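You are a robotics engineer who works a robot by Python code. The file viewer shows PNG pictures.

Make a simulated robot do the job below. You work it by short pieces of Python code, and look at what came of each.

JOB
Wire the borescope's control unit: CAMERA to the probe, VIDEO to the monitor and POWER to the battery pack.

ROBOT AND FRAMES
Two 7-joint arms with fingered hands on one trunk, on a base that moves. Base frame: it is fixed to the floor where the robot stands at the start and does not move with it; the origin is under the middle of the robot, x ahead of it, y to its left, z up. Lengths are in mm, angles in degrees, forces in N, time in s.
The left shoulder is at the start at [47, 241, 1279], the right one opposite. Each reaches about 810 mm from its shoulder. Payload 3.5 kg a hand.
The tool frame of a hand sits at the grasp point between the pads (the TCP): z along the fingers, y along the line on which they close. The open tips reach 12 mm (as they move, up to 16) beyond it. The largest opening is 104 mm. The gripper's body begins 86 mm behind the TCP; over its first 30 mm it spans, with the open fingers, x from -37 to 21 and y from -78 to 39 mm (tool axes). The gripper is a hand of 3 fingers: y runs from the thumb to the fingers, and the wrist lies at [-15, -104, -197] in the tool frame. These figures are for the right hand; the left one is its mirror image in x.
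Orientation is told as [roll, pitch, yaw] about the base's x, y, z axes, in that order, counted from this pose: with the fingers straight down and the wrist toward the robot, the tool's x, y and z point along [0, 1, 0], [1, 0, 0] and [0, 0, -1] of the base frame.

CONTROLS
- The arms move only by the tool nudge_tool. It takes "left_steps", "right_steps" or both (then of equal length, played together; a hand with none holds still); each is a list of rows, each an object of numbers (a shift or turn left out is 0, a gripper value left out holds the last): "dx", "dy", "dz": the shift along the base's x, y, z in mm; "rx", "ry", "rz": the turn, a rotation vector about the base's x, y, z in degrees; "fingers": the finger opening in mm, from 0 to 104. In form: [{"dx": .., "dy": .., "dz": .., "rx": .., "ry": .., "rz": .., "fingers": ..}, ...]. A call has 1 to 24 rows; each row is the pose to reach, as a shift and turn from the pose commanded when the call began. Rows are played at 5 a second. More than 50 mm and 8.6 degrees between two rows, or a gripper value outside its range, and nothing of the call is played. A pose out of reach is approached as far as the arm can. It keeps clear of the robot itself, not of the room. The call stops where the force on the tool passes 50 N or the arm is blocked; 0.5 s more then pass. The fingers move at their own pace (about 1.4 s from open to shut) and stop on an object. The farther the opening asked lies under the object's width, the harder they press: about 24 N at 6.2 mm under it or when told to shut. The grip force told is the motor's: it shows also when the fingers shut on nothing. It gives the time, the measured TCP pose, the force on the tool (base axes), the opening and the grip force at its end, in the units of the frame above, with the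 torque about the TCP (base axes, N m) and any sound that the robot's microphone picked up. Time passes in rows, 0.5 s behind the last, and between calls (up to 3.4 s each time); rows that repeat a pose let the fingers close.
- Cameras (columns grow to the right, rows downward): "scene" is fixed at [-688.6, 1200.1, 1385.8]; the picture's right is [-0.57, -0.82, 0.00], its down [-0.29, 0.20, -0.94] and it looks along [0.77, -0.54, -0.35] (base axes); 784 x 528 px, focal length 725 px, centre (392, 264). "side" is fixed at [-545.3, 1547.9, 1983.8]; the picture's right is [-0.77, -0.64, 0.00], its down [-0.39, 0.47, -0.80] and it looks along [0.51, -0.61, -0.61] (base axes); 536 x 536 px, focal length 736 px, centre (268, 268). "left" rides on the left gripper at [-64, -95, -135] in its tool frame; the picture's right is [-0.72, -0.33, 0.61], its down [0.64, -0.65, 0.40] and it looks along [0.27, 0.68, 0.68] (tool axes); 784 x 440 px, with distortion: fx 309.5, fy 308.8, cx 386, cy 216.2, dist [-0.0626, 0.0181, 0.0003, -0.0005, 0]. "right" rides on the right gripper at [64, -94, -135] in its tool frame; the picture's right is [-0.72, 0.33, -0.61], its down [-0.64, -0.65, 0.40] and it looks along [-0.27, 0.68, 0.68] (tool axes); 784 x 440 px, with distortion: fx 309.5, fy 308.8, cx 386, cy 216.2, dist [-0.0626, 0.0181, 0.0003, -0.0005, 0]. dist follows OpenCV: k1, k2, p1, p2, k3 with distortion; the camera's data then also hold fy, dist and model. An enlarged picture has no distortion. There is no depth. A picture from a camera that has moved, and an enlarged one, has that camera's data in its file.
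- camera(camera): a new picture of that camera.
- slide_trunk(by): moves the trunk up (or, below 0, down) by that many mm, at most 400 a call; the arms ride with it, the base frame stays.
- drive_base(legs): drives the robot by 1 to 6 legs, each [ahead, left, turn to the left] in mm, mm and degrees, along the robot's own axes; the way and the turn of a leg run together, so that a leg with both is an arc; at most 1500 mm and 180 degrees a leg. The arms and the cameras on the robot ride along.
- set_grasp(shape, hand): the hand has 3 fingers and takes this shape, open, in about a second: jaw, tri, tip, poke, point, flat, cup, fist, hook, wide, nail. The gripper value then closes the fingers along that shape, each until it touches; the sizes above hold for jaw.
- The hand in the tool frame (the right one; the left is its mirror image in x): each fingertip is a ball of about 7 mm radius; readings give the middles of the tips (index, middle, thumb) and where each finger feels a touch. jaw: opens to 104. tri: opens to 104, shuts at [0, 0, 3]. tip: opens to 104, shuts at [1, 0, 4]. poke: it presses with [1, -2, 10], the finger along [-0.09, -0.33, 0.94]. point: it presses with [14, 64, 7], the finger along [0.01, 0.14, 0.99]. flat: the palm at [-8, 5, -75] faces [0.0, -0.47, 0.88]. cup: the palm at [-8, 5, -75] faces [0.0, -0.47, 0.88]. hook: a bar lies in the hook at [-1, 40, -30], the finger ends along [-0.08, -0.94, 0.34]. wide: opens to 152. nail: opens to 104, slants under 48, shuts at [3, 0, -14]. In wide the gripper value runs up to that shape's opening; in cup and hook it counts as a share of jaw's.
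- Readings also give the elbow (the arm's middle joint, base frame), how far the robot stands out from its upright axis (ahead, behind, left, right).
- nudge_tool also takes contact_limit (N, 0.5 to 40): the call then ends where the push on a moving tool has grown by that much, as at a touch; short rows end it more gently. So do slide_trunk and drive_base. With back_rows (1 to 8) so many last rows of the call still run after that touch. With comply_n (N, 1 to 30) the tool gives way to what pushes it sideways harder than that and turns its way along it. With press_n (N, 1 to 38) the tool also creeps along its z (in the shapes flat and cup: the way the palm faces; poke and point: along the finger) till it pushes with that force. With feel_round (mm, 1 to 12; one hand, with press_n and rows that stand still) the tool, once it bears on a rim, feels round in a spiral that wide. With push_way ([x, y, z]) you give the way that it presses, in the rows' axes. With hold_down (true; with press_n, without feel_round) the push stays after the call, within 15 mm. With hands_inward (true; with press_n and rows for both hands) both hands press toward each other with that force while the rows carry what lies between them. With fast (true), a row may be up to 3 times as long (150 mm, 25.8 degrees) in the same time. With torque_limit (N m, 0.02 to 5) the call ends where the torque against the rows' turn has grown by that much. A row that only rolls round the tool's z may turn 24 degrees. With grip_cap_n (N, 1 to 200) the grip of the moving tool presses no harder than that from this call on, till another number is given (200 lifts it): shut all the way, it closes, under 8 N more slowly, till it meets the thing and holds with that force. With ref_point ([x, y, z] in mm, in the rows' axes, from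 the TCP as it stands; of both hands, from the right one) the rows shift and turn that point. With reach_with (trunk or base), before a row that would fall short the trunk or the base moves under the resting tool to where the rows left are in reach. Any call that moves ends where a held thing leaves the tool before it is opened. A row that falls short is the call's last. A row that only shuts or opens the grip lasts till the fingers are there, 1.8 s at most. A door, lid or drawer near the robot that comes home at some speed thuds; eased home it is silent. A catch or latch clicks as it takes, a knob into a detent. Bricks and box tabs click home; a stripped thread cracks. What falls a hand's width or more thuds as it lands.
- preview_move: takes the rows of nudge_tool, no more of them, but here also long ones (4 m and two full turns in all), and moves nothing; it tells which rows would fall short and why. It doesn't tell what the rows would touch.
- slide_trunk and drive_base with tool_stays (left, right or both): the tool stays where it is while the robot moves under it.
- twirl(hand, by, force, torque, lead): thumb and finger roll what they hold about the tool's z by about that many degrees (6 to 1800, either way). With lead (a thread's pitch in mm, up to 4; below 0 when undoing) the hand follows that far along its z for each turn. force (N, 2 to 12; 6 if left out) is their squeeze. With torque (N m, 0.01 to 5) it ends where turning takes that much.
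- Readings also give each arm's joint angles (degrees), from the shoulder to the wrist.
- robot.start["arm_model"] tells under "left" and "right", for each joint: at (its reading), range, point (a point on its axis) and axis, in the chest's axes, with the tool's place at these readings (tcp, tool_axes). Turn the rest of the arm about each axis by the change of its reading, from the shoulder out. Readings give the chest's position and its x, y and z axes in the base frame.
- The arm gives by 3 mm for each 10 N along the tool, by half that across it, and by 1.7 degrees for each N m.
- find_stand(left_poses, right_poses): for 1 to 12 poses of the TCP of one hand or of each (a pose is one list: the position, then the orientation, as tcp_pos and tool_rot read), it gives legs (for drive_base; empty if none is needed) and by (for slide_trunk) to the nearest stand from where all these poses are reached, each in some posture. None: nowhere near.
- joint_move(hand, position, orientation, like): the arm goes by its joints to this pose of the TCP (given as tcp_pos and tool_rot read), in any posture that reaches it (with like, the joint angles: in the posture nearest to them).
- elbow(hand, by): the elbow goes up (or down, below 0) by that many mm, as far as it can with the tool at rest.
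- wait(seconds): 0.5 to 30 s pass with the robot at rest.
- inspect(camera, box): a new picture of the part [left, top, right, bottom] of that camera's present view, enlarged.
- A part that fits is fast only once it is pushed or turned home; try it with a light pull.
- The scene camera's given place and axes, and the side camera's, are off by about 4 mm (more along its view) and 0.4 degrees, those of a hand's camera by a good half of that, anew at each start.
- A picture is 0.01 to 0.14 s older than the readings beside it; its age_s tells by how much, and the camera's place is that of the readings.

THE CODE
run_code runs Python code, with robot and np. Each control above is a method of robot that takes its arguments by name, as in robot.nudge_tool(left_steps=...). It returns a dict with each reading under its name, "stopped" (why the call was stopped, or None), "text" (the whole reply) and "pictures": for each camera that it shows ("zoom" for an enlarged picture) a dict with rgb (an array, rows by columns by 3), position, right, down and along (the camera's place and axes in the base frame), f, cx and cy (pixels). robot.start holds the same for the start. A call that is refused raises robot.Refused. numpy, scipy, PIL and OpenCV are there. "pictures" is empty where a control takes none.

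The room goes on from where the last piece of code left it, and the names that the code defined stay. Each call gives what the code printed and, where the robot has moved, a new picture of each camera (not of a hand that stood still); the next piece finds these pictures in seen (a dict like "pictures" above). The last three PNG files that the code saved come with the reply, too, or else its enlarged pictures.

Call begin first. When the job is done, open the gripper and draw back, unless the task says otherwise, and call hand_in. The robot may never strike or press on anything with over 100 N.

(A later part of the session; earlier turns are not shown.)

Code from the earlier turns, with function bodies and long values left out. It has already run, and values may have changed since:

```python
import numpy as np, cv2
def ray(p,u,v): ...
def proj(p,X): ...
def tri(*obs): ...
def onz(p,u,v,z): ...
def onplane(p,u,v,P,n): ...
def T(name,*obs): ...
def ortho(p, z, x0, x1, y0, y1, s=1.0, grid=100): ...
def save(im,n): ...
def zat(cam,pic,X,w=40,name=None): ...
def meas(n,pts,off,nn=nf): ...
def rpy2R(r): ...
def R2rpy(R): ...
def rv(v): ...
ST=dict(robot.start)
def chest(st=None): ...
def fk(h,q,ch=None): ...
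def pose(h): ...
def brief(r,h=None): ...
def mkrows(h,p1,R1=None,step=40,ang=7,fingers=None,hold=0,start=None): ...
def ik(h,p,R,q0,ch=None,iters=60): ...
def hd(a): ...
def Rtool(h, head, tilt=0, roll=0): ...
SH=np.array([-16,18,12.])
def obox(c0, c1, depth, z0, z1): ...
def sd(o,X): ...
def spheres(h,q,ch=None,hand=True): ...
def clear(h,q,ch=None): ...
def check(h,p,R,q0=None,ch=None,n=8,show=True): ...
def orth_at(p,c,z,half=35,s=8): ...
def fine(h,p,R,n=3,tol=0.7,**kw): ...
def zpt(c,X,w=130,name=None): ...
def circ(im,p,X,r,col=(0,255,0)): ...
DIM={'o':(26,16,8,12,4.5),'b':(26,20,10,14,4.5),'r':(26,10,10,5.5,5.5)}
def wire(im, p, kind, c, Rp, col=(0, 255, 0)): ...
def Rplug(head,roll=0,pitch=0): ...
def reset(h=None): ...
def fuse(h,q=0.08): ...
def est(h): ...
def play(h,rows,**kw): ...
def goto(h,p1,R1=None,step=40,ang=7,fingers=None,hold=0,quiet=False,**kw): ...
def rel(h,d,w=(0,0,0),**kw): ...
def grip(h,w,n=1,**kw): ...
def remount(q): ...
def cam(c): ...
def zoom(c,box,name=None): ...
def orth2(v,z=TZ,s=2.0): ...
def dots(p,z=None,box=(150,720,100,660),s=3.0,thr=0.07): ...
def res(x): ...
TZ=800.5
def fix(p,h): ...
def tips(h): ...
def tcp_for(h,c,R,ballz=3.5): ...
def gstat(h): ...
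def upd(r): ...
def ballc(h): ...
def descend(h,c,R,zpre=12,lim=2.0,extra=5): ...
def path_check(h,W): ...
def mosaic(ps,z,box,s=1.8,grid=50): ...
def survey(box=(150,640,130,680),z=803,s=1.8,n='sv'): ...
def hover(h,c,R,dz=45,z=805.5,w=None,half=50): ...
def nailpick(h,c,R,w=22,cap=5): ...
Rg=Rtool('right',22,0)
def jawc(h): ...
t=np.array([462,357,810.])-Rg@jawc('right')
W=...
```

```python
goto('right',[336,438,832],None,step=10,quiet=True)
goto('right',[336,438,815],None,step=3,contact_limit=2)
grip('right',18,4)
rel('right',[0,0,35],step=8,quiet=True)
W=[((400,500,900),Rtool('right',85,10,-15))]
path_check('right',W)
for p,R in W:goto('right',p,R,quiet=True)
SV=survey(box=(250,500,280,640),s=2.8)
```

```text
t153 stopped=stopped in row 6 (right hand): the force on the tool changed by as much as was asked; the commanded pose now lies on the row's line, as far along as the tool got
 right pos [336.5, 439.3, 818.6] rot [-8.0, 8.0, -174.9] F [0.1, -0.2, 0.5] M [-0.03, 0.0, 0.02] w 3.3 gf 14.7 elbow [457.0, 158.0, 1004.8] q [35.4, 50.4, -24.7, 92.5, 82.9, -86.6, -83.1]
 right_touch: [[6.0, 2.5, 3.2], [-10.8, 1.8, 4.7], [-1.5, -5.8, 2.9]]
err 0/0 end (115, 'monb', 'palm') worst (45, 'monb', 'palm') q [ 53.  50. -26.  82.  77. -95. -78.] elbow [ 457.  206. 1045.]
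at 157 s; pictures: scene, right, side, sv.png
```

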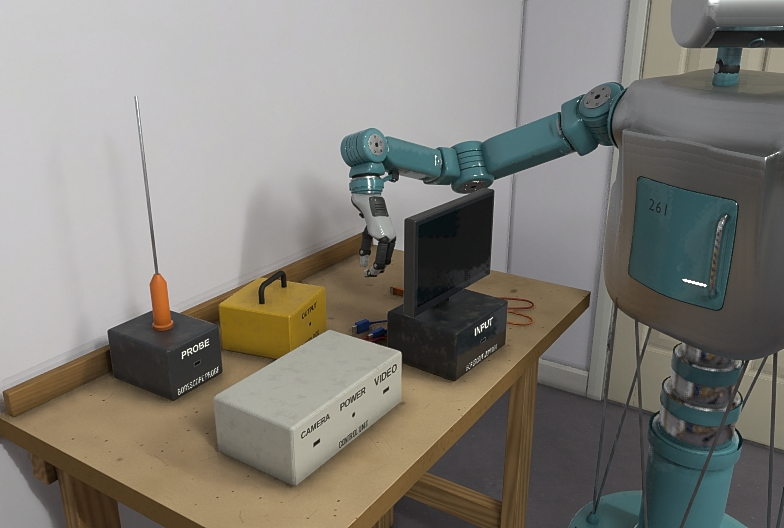

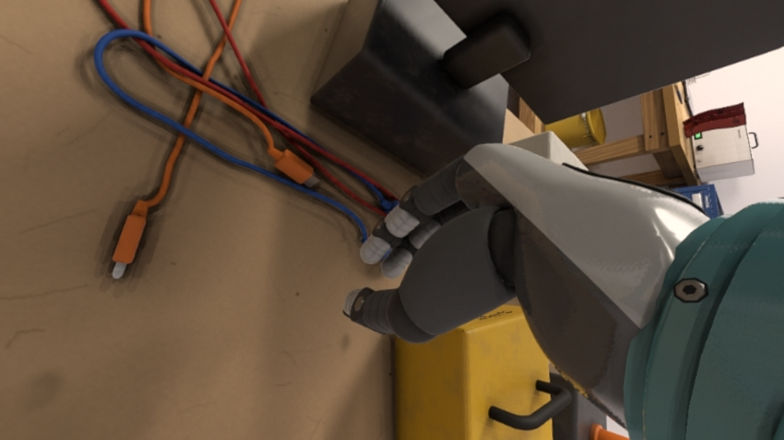

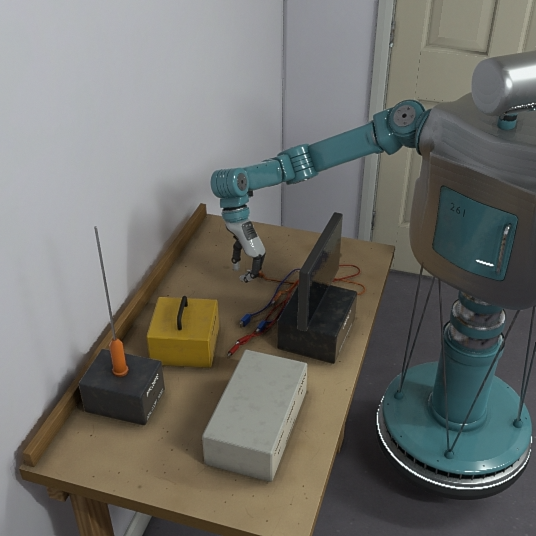

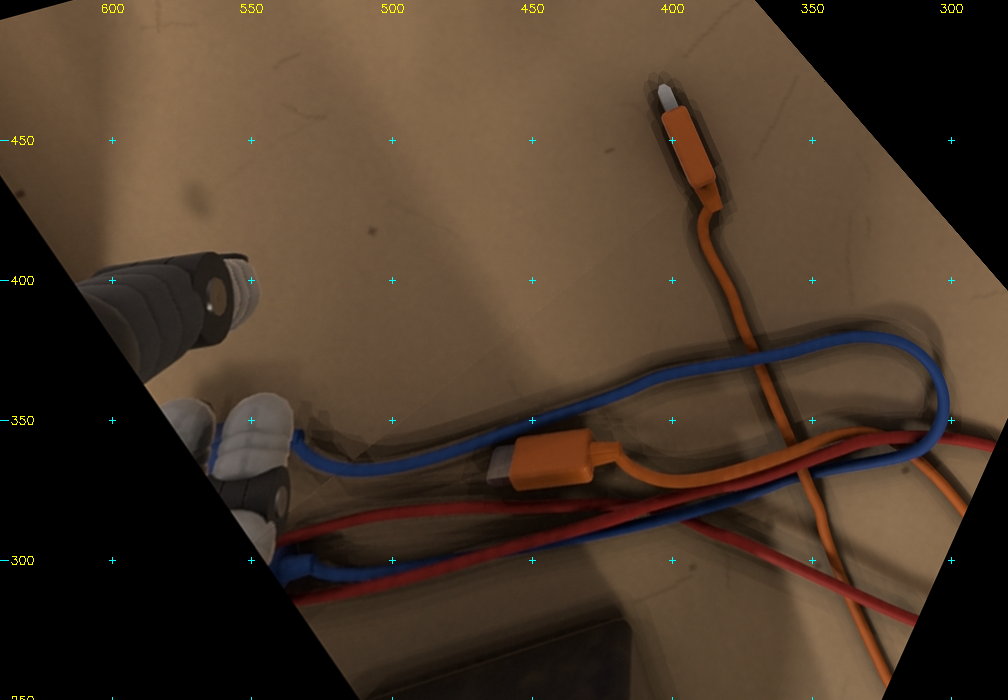

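```python
Rg=Rtool('right',94,14)
grip('right',24)
H1=hover('right',(341,557),Rg,z=820,dz=35)
```

```text
err 0/0 end (65, 'bat', 'palm') worst (65, 'bat', 'palm') q [ 59.  36. -27.  58.  83. -91. -99.] elbow [ 407.  257. 1032.]
at 158 s; pictures: scene, right, side, hv.png, hv2.png
```

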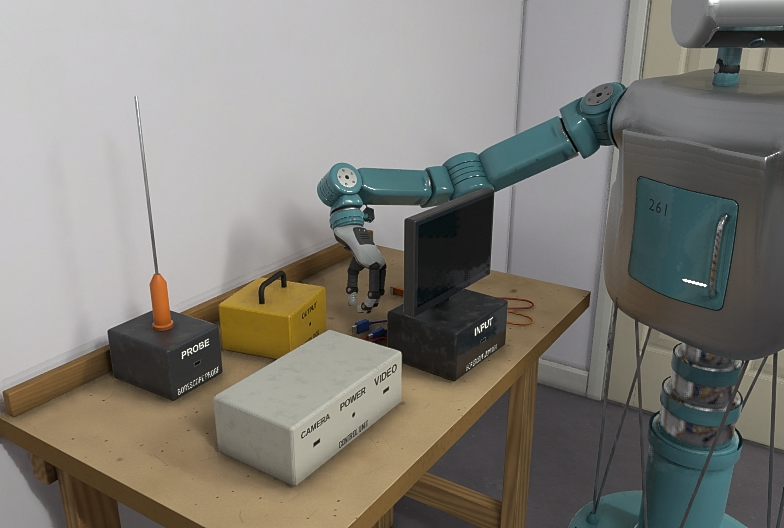

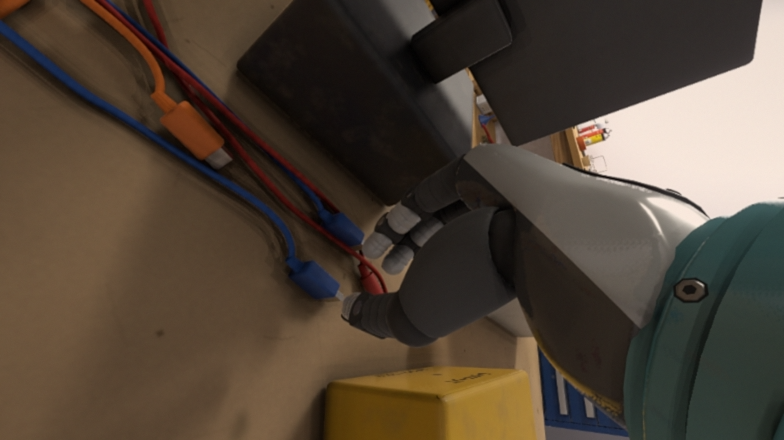

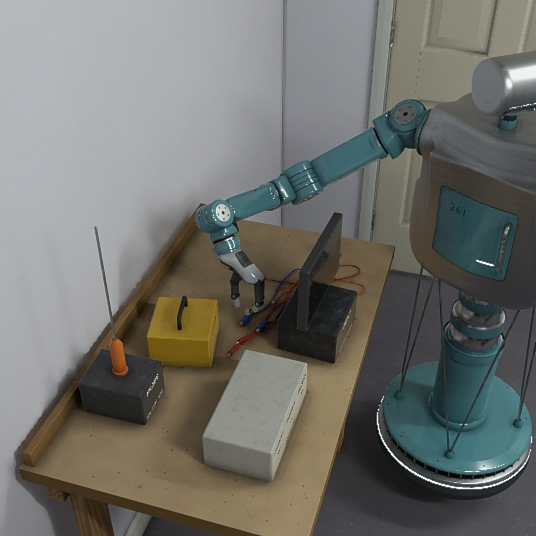

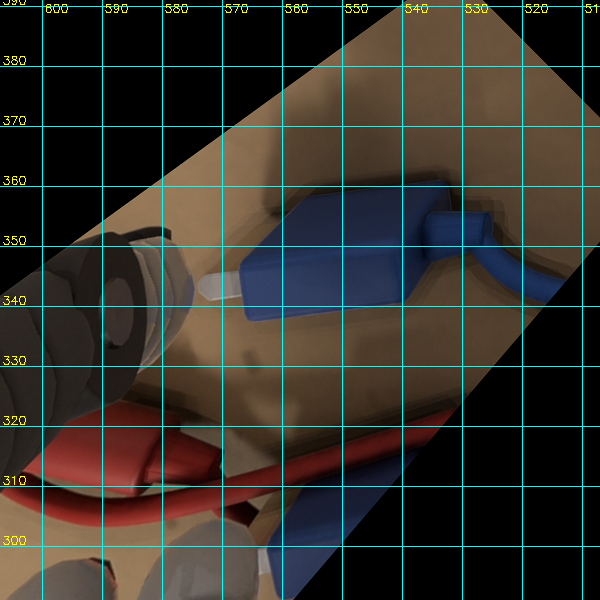

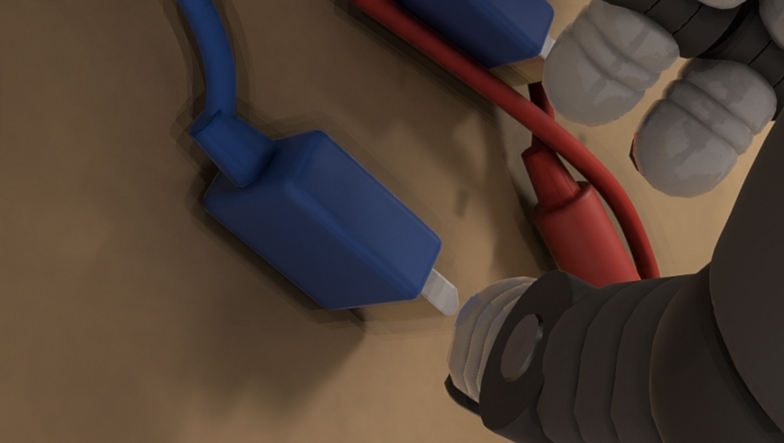

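```python
def jawpick(h,c,R,cap=12,pre=14):
    t=np.array(c,float)-R@jawc(h)
    goto(h,t+[0,0,pre+15],R,step=20,quiet=True)
    goto(h,t+[0,0,pre],R,step=8,quiet=True)
    e=t+[0,0,pre]-pose(h)[0]
    goto(h,t+0.6*e,R,step=3,contact_limit=3,quiet=True)
    print('at',pose(h)[0]-t)
    grip(h,0,8,grip_cap_n=cap);gstat(h)
    rel(h,[0,0,25],step=8,quiet=True);gstat(h)
Rg=Rtool('right',97,14)
jawpick('right',(344,554,813.5),Rg)
W=[((400,510,900),Rtool('right',75,14)),((480,400,950),Rtool('right',40,14)),((560,300,900),Rtool('right',15,14,-20)),((575,280,850),Rtool('right',12,14,-45))]
path_check('right',W)
for p,R in W:goto('right',p,R,step=18,ang=5,quiet=True)
gstat('right')
G1=zoom('side',[200,190,340,330])
```

```text
at [-0.6  0.2  0.4]
 grip w 8.7 gf 11.7 tips [[6.1, 9.8, 3.6], [-10.6, 11.2, 3.7], [-0.6, -10.0, 1.7]] touch [[5.5, 5.3, 4.2], [-11.1, 6.6, 3.0], [1.2, -4.7, 2.8]] F [0.5, -0.1, 0.5]
 grip w 8.7 gf 11.9 tips [[6.1, 9.8, 3.6], [-10.6, 11.2, 3.7], [-0.6, -10.0, 1.7]] touch [[6.0, 4.8, 3.9], [-11.3, 6.0, 3.3], [-0.8, -5.0, 3.5]] F [0.1, -0.3, 0.0]
err 0/0 end (116, 'bat', 'palm') worst (64, 'bat', 'palm') q [ 44.  51. -15.  80.  86. -85. -77.] elbow [ 462.  181. 1029.]
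err 0/0 end (171, 'wall', 'wrist') worst (131, 'bat', 'palm') q [ -6.  64.  31. 110.  84. -74. -42.] elbow [ 503.   35. 1055.]
err 0/0 end (147, 'table', 'palm') worst (147, 'table', 'palm') q [-21.  60.  43. 111.  64. -86. -26.] elbow [ 493.   -6. 1049.]
err 0/0 end (75, 'table', 'palm') worst (75, 'table', 'palm') q [  2.  81.  -6.  98.  68. -84. -15.] elbow [ 524.   63. 1123.]
 grip w 7.1 gf 11.9 tips [[6.1, 9.8, 3.6], [-10.1, 10.7, 2.4], [0.1, -10.4, 3.4]] touch [[5.8, 5.0, 4.4], [-10.6, 5.0, 3.8], [1.4, -5.4, 2.6]] F [0.3, -0.7, -0.2]
at 173 s; pictures: scene, right, side, 258_zoom.png
```

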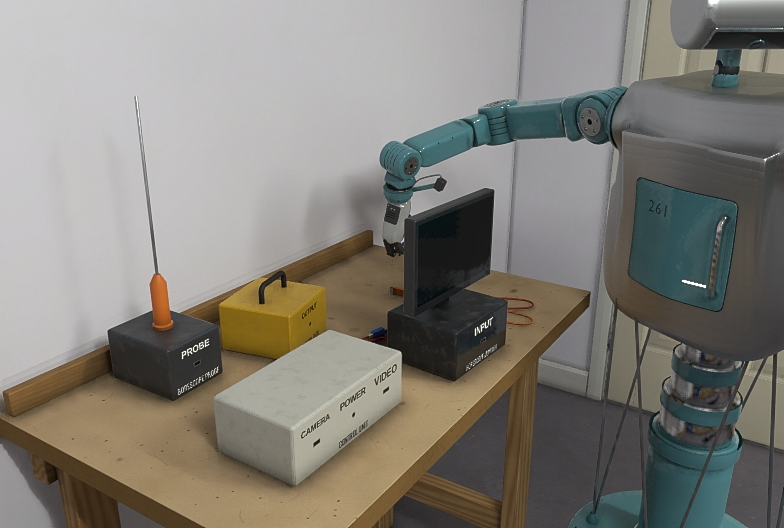

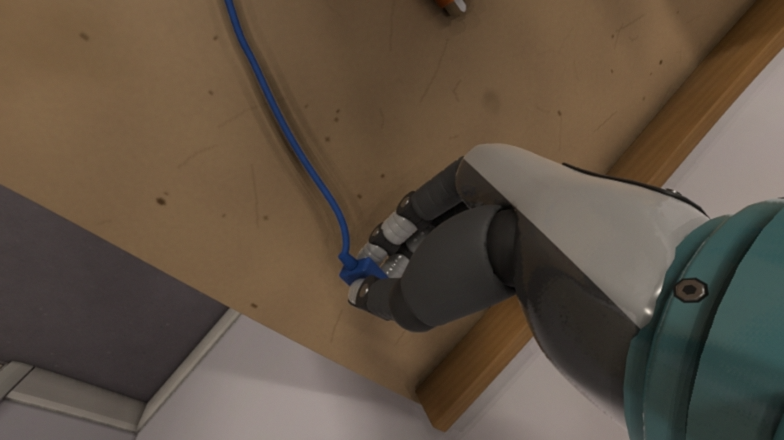

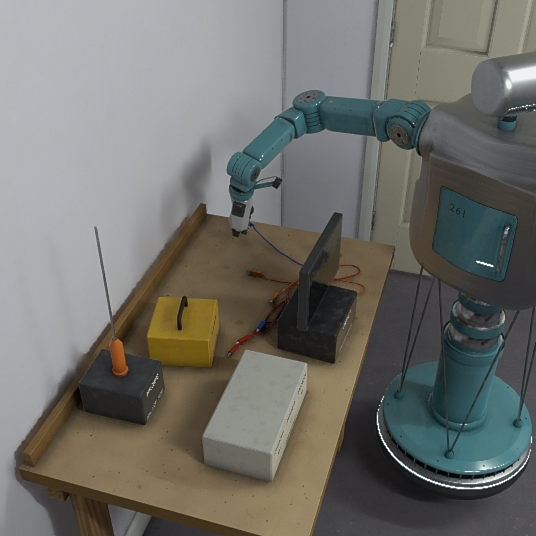

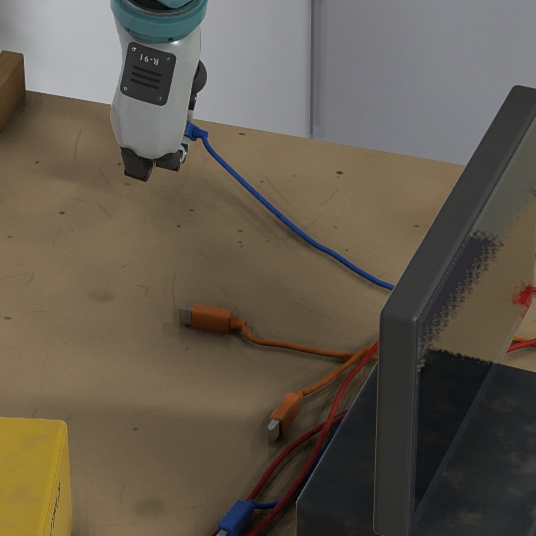

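```python
def layflat(h,head,zlow=805,open_to=46):
    p,R=est(h)
    goto(h,[p[0],p[1],TZ+32],None,step=8,quiet=True)
    r=goto(h,[p[0],p[1],zlow],None,step=2.5,contact_limit=2,quiet=True);print(tips(h))
    l=hd(head+90)*(1 if h=='right' else -1);w0=ST[h+'_width'];rows=[]
    for f in np.linspace(0,1,9)[1:]:
        d=l*9*f+np.array([0,0,(open_to-w0)/2*0.72*f+1])
        rows.append(dict(dx=d[0],dy=d[1],dz=d[2],fingers=float(w0+2+(open_to-w0-2)*f)))
    play(h,rows+[rows[-1]],contact_limit=8)
    rel(h,l*6+[0,0,30],step=8,quiet=True)
layflat('right',12)
E3=zpt('right',[575,285,805],170)
E4=zpt('side',np.array([575,285,805])-SH,70)
```

```text
t176 stopped=stopped in row 7 (right hand): the force on the tool changed by as much as was asked; the commanded pose now lies on the row's line, as far along as the tool got
 right pos [575.5, 279.4, 820.0] rot [-14.1, 44.6, 101.9] F [0.0, 0.1, -0.2] M [0.01, -0.02, 0.03] w 7.0 gf 11.9 elbow [520.5, 59.7, 1094.3] q [2.9, 76.0, -6.7, 95.7, 62.4, -84.2, -15.8]
 right_touch: [[4.9, 5.1, 3.2], [-9.5, 5.7, 3.1], [-0.2, -6.2, 3.5]]
[[569.6 281.2 810.1]
 [584.4 288.  813.4]
 [578.2 270.  824.9]]
at 179 s; pictures: scene, right, side, 265_zoom.png, 267_zoom.png
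```

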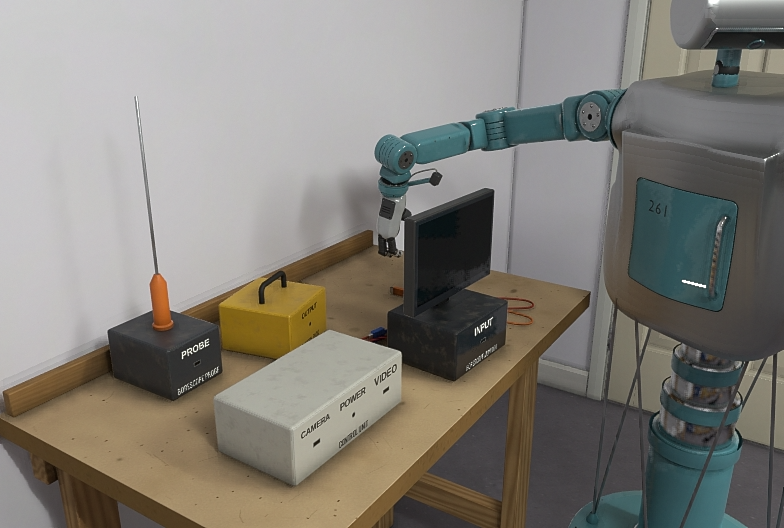

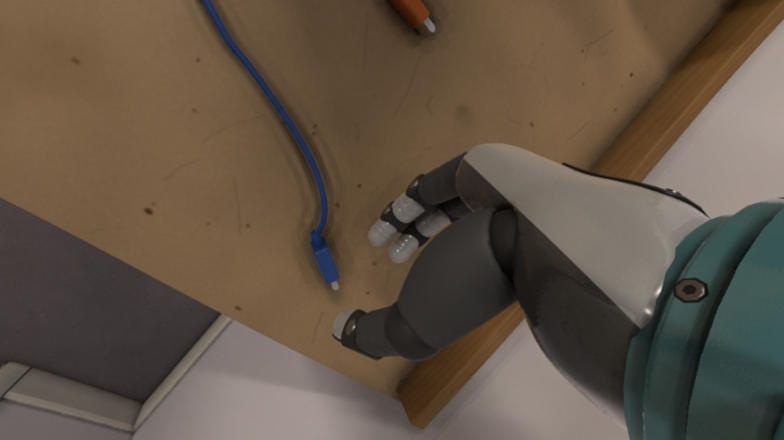

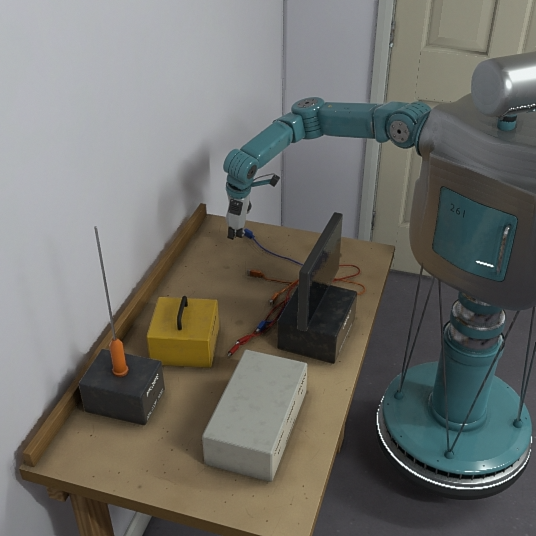

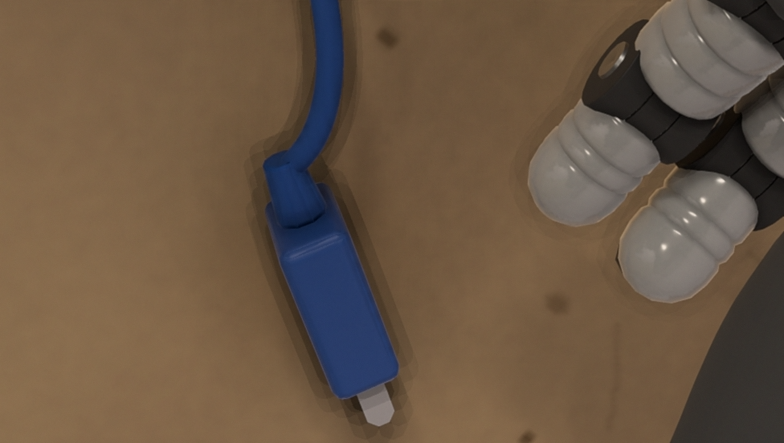

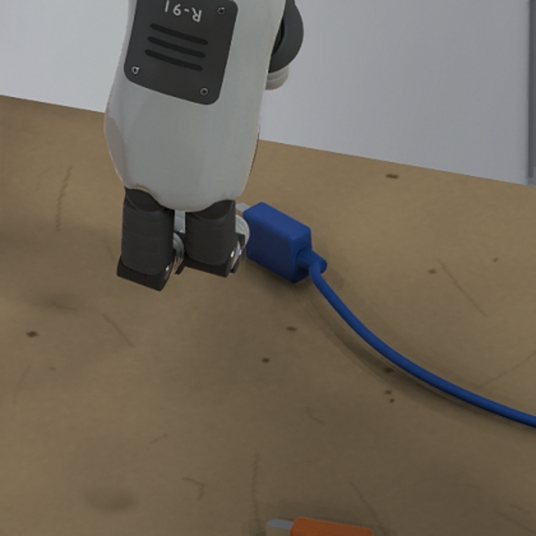

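```python
save(orth_at(E3,(575,272),820.5,40,7),'hv')
def axis_from(p,uv_rear,uv_front,z):
    a_=onz(p,*uv_rear,z);b_=onz(p,*uv_front,z);d=b_-a_
    c=(a_+b_)/2;H=np.degrees(np.arctan2(d[1],d[0]));print('centre',c,'heading %.1f len %.1f'%(H,np.linalg.norm(d)));return c,H
cB,hB=axis_from(E3,(315,248),(370,387),820.5)
```

```text
centre [578.1 271.2 820.5] heading -7.6 len 25.5
at 179 s; pictures: hv.png
```

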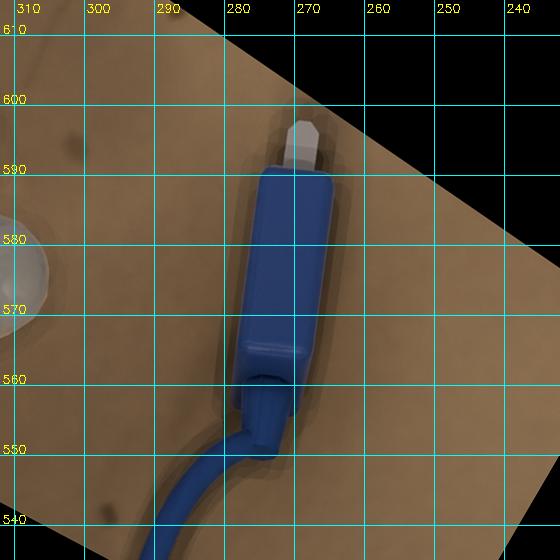

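```python
def topple(h,c,H,kind,R,side=-1,w=56):
    # push with the two fingers; side -1: topple to the plug's right
    L,W,T,_,_=DIM[kind];l=hd(H+90)*side
    grip(h,w,2);t=np.array(ST[h+'_fingertips']);fo=R@((t[0]+t[1])/2)
    piv=np.array([c[0],c[1],TZ])+l*T/2;a0,b0=-(T+6),W*0.8
    pts=[]
    for th in np.radians(np.linspace(0,90,10)):
        pts.append(piv+l*(a0*np.cos(th)+b0*np.sin(th))+np.array([0,0,-a0*np.sin(th)+b0*np.cos(th)])-fo)
    check(h,pts[0]-l*6+[0,0,30],R)
    goto(h,pts[0]-l*6+[0,0,30],R,quiet=True);goto(h,pts[0]-l*6,R,step=8,quiet=True,contact_limit=3)
    e=pts[0]-l*6-pose(h)[0];print('off',e)
    p0=est(h)[0]-0.7*e
    rows=[dict(zip(['dx','dy','dz'],map(float,q-p0))) for q in pts]
    r=play(h,rows+[rows[-1]],contact_limit=6);print(r['stopped']);gstat(h)
    return pts
Rg=Rtool('right',-7,0,-10)
pts=topple('right',cB,hB,'b',Rg)
E3=zpt('right',[578,260,805],170)
rel('right',[0,0,30],step=6,quiet=True)
E4=zpt('right',[578,260,805],170)
```

```text
err 0/0 end (109, 'table', 'palm') worst (95, 'table', 'palm') q [-26.  45.  54. 107.  65. -81. -16.] elbow [ 449.  -52. 1002.]
off [-0.7 -0.3  1. ]
None
 grip w 54.0 gf 0.0 tips [[6.5, 34.6, 4.4], [-10.9, 34.1, 4.4], [0.0, -35.6, 3.1]] touch [[9.9, 37.4, 11.5], None, None] F [-0.4, 0.5, 4.1]
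at 187 s; pictures: scene, right, side, 274_zoom.png, 277_zoom.png
```

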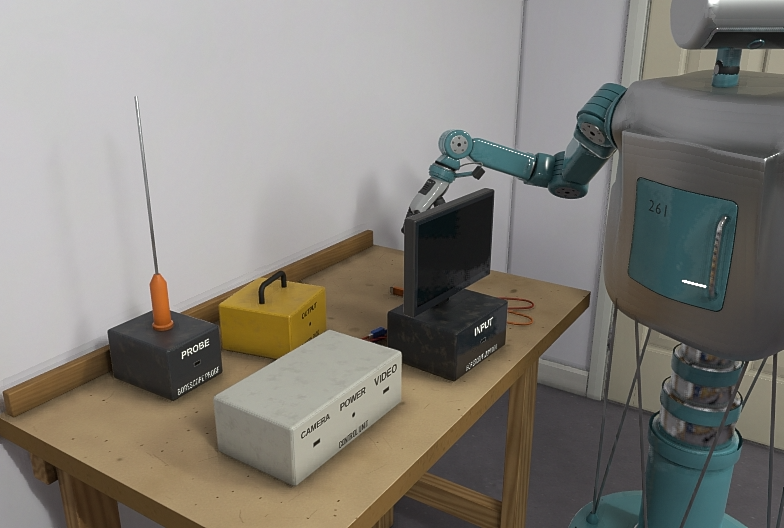

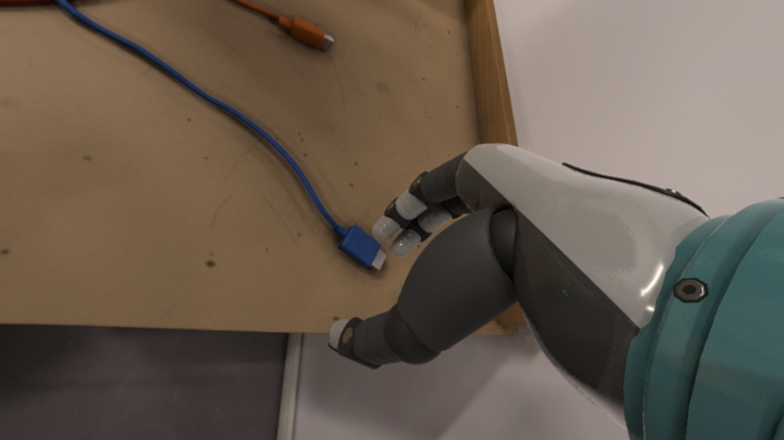

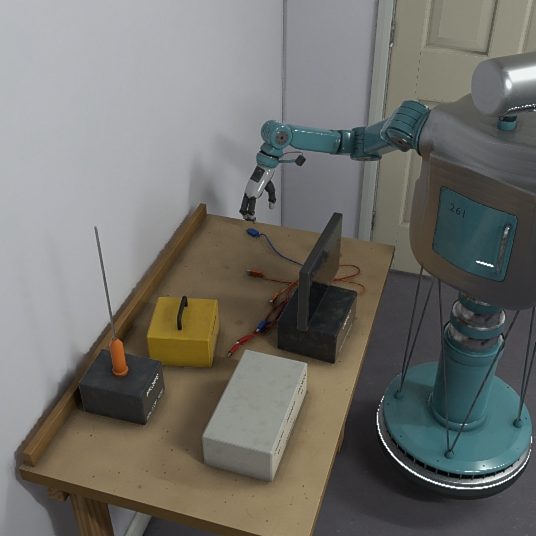

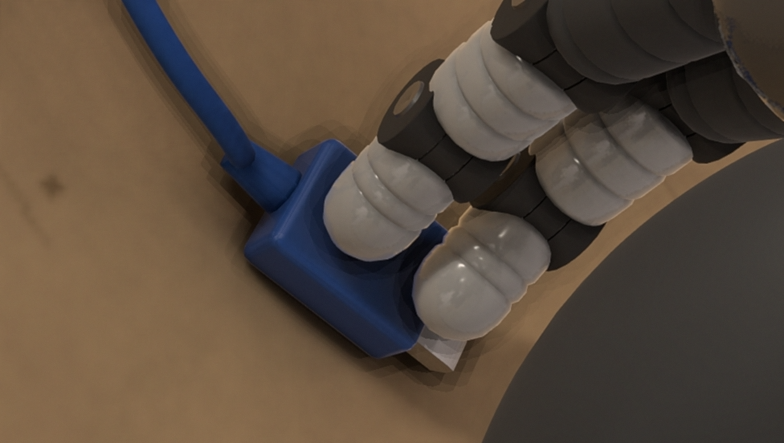

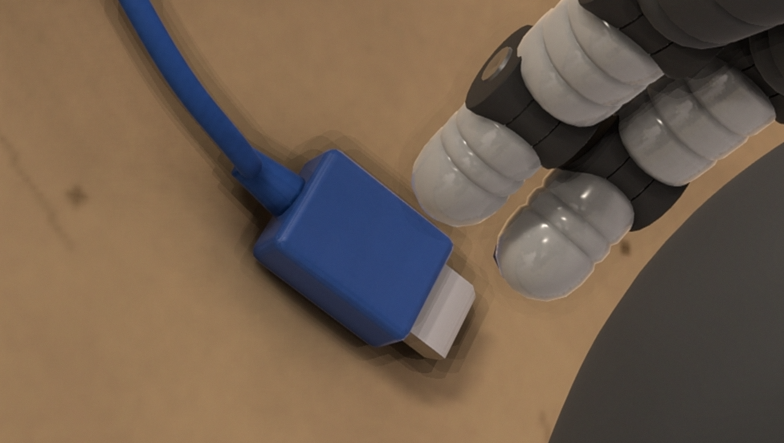

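```python
W=[((500,350,950),Rtool('right',20,5,-20)),((400,470,990),Rtool('right',45,8,-22))]
path_check('right',W)
goto('right',*W[0],quiet=True);SV1=[zoom('right',[0,0,392,220]),zoom('right',[0,220,392,440])]
goto('right',*W[1],quiet=True);SV2=[zoom('right',[100,0,492,220]),zoom('right',[0,0,392,220]),zoom('right',[0,220,392,440])]
save(mosaic(SV2,803,(180,620,200,720),2.0),'sv');save(mosaic(SV1,803,(150,620,130,560),1.8),'sv1')
```

```text
err 0/0 end (171, 'wall', 'wrist') worst (120, 'table', 'palm') q [-15.  78.  32. 109.  82. -84. -13.] elbow [ 524.   46. 1121.]
err 0/0 end (131, 'screen', 'cam') worst (131, 'screen', 'cam') q [-35. 123.  33.  97. 112. -56. -28.] elbow [ 479.  184. 1283.]
at 190 s; pictures: scene, right, side, sv.png, sv1.png
```

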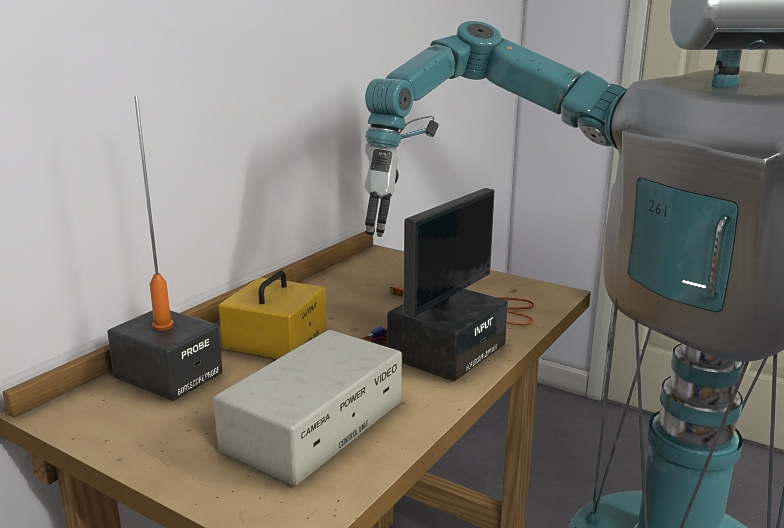

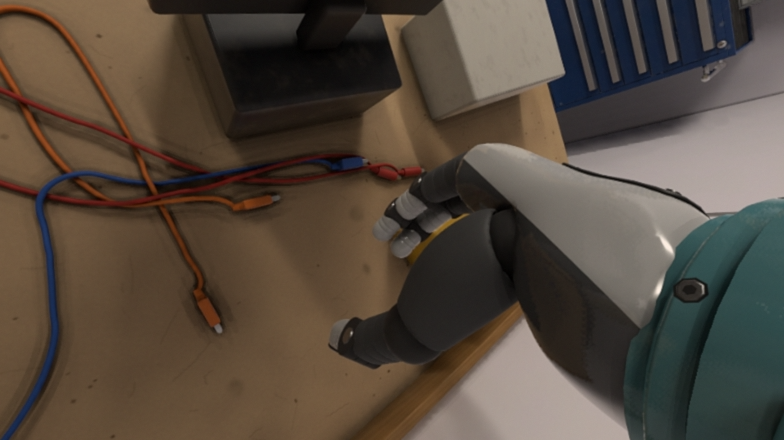

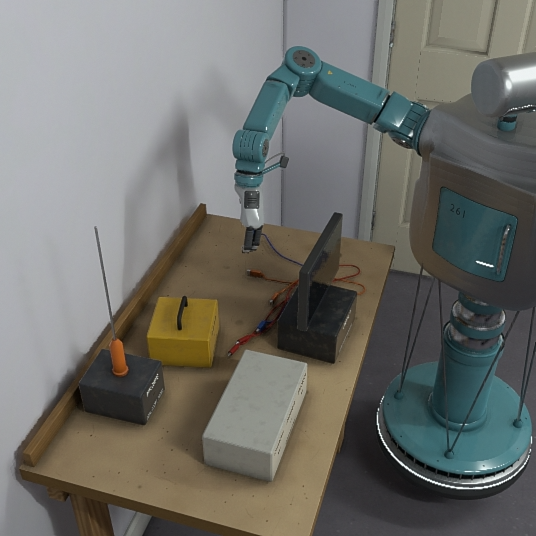

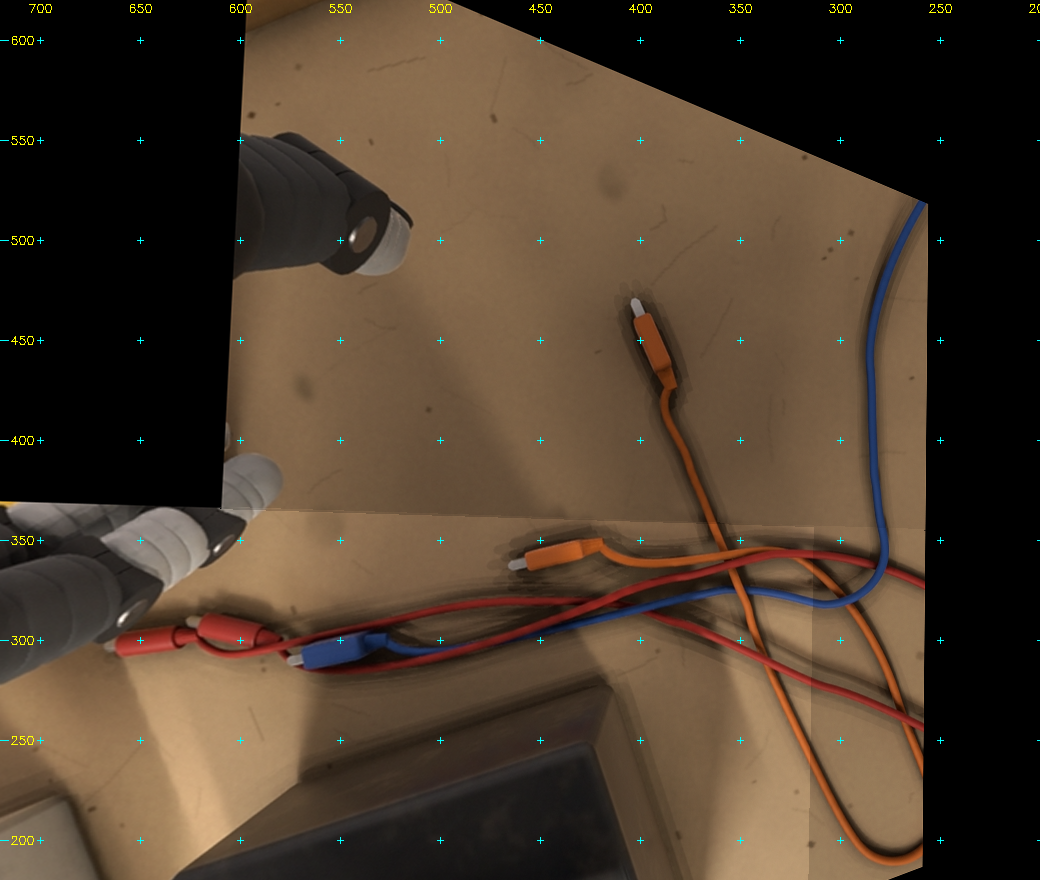

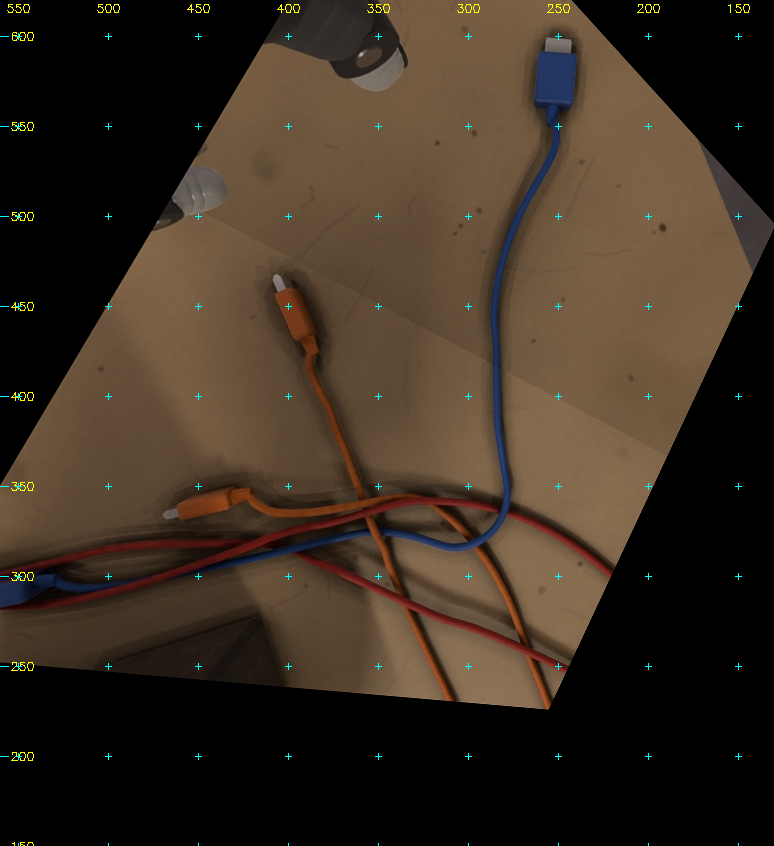

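```python
Rg=Rtool('right',103,5)
grip('right',20)
H1=hover('right',(342,443),Rg,z=816.5,dz=38)
print(ST['right_elbow'],ST['right_joint angles'])
```

```text
err 0/0 end (52, 'monb', 'palm') worst (52, 'monb', 'palm') q [ -63.  127.   37.   82.  154.  -59. -117.] elbow [ 469.  235. 1210.]
[477.4, 226.5, 1200.0] [-67.7, 123.6, 44.9, 81.5, 147.6, -60.7, -113.5]
at 194 s; pictures: scene, right, side, hv.png, hv2.png
```

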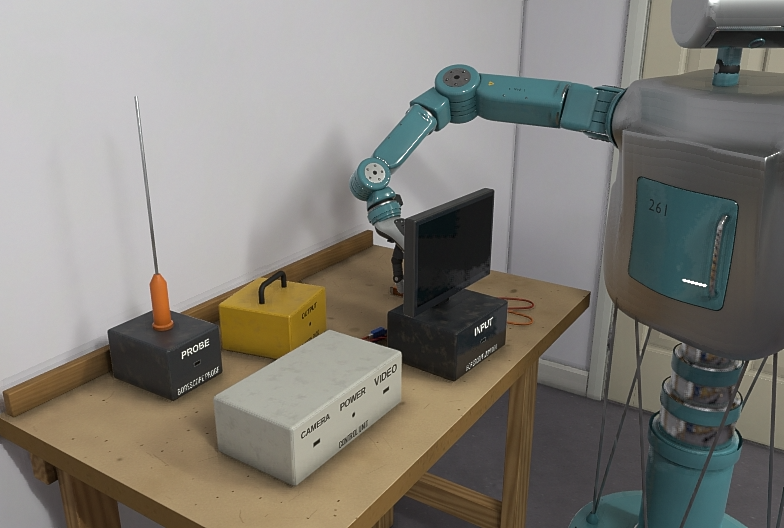

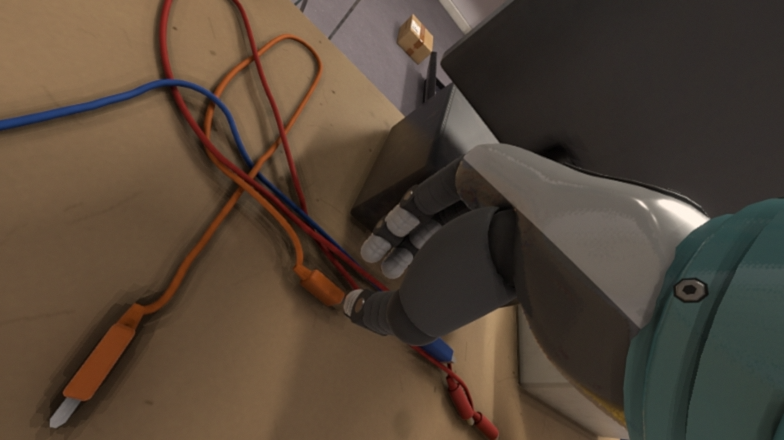

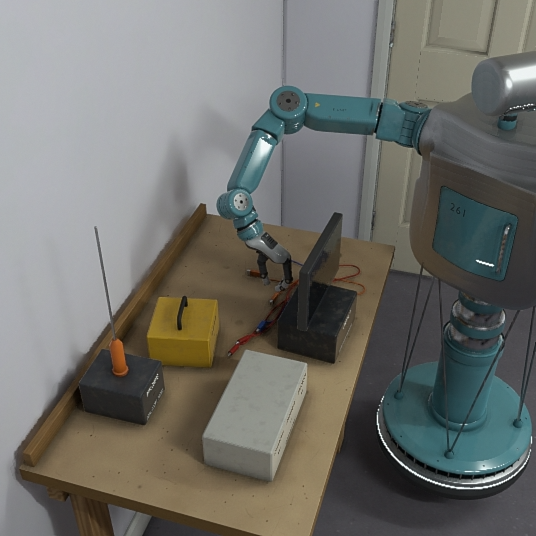

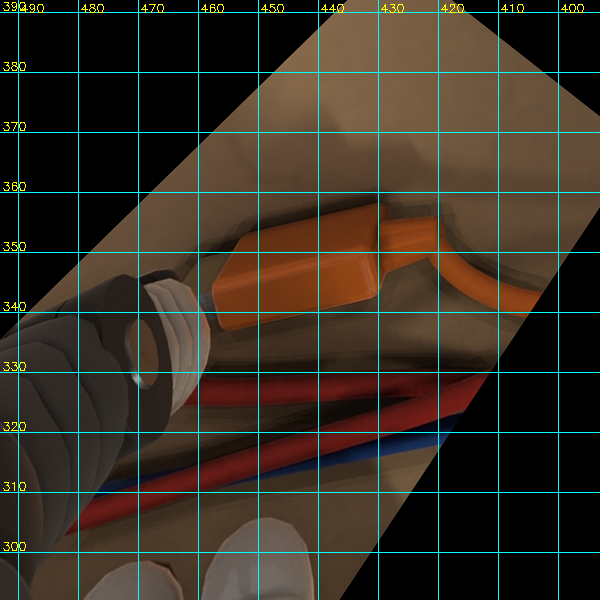

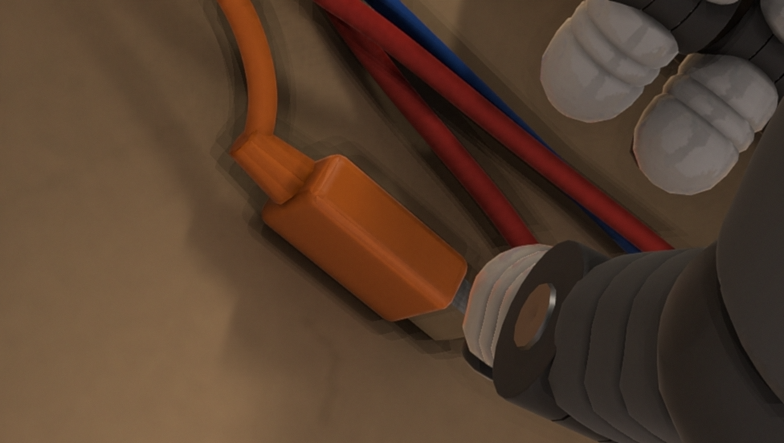

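```python
def jmove(h,p,R,like):
    r=robot.joint_move(hand=h,position=[float(x) for x in p],orientation=[float(x) for x in R2rpy(R)],like=[float(x) for x in like]);brief(r,h);reset();return r
goto('right',[400,420,930],Rtool('right',70,5),quiet=True)
goto('right',[460,340,1000],Rtool('right',40,5))
q,e=ik('right',np.array([440,380,1000.]),Rtool('right',50,5),[40,65,-25,100,85,-80,-50]);print(q,e)
jmove('right',[440,380,1000],Rtool('right',50,5),q)
```

```text
t197 stopped=None
 right pos [459.4, 340.8, 999.5] rot [-5.0, 0.2, 129.9] F [-0.3, 0.3, 0.4] M [0.01, -0.01, 0.0] w 20.5 gf 0.1 elbow [512.1, 3.3, 1082.5] q [-25.5, 67.9, 56.3, 115.0, 98.6, -82.0, -35.7]
[ 32.4 106.4 -30.7 108.1 130.5 -51.8 -58. ] 0.019352210326731848
t200 stopped=None
 right pos [440.3, 381.0, 1001.0] rot [-5.2, -0.2, 140.0] F [-0.2, -0.2, 0.4] M [-0.01, -0.01, -0.01] w 20.5 gf 0.1 elbow [519.4, 34.9, 1244.1] q [34.1, 105.7, -32.7, 108.1, 129.8, -51.7, -58.2]
at 200 s; pictures: scene, right, side
```

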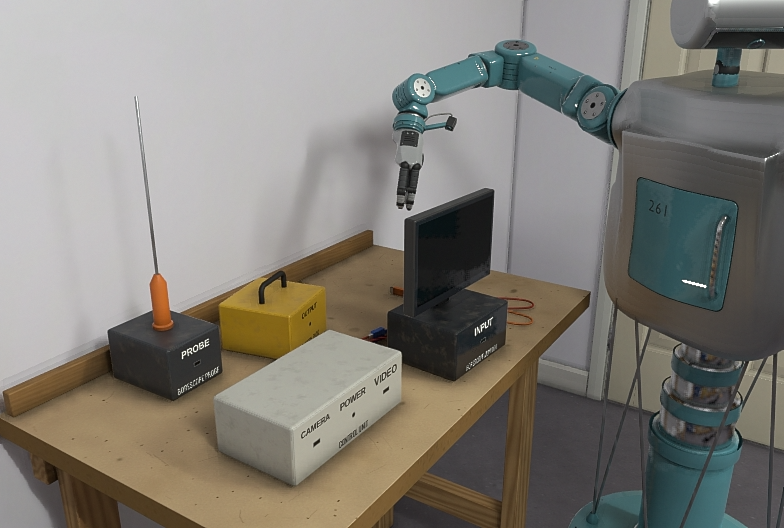

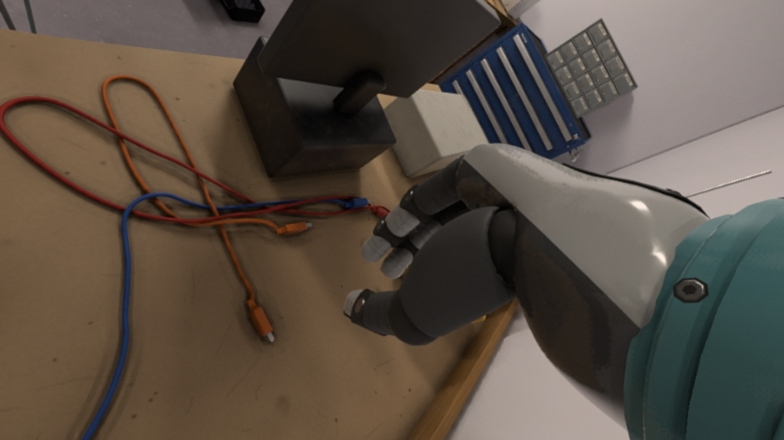

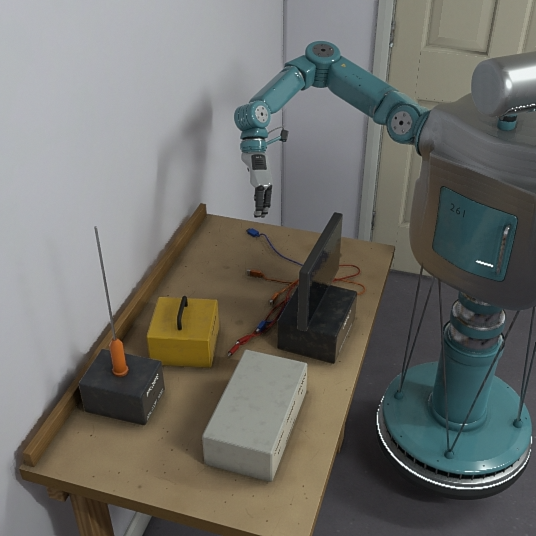

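```python
brief(robot.elbow(hand='right',by=-120),'right');reset('right')
Rg=Rtool('right',103,5)
path_check('right',[((370,440,900),Rg),((344,445,815),Rg)])
goto('right',[360,445,880],Rg,fingers=18)
```

```text
t203 stopped=None
 right pos [440.1, 378.8, 1000.1] rot [-5.0, 0.0, 139.9] F [-0.6, -0.6, -0.2] M [0.01, -0.06, -0.03] w 20.5 gf 0.1 elbow [524.2, 38.5, 1123.2] q [162.2, 101.6, -139.2, 108.3, 105.8, -75.5, -44.0]
err 0/0 end (100, 'monb', 'palm') worst (100, 'monb', 'palm') q [ 122.   59. -140.   81.  148.  -68. -113.] elbow [ 485.  208. 1215.]
err 0/0 end (35, 'monb', 'palm') worst (35, 'monb', 'palm') q [ 107.   53. -137.   77.  152.  -57. -120.] elbow [ 467.  241. 1177.]
t205 stopped=None
 right pos [360.2, 445.2, 879.1] rot [-4.9, 0.2, -166.8] F [0.1, 0.1, 0.1] M [0.03, 0.01, 0.0] w 17.5 gf 0.0 elbow [491.3, 210.0, 1183.0] q [106.2, 61.3, -120.6, 79.8, 138.5, -68.8, -108.5]
at 205 s; pictures: scene, right, side
```

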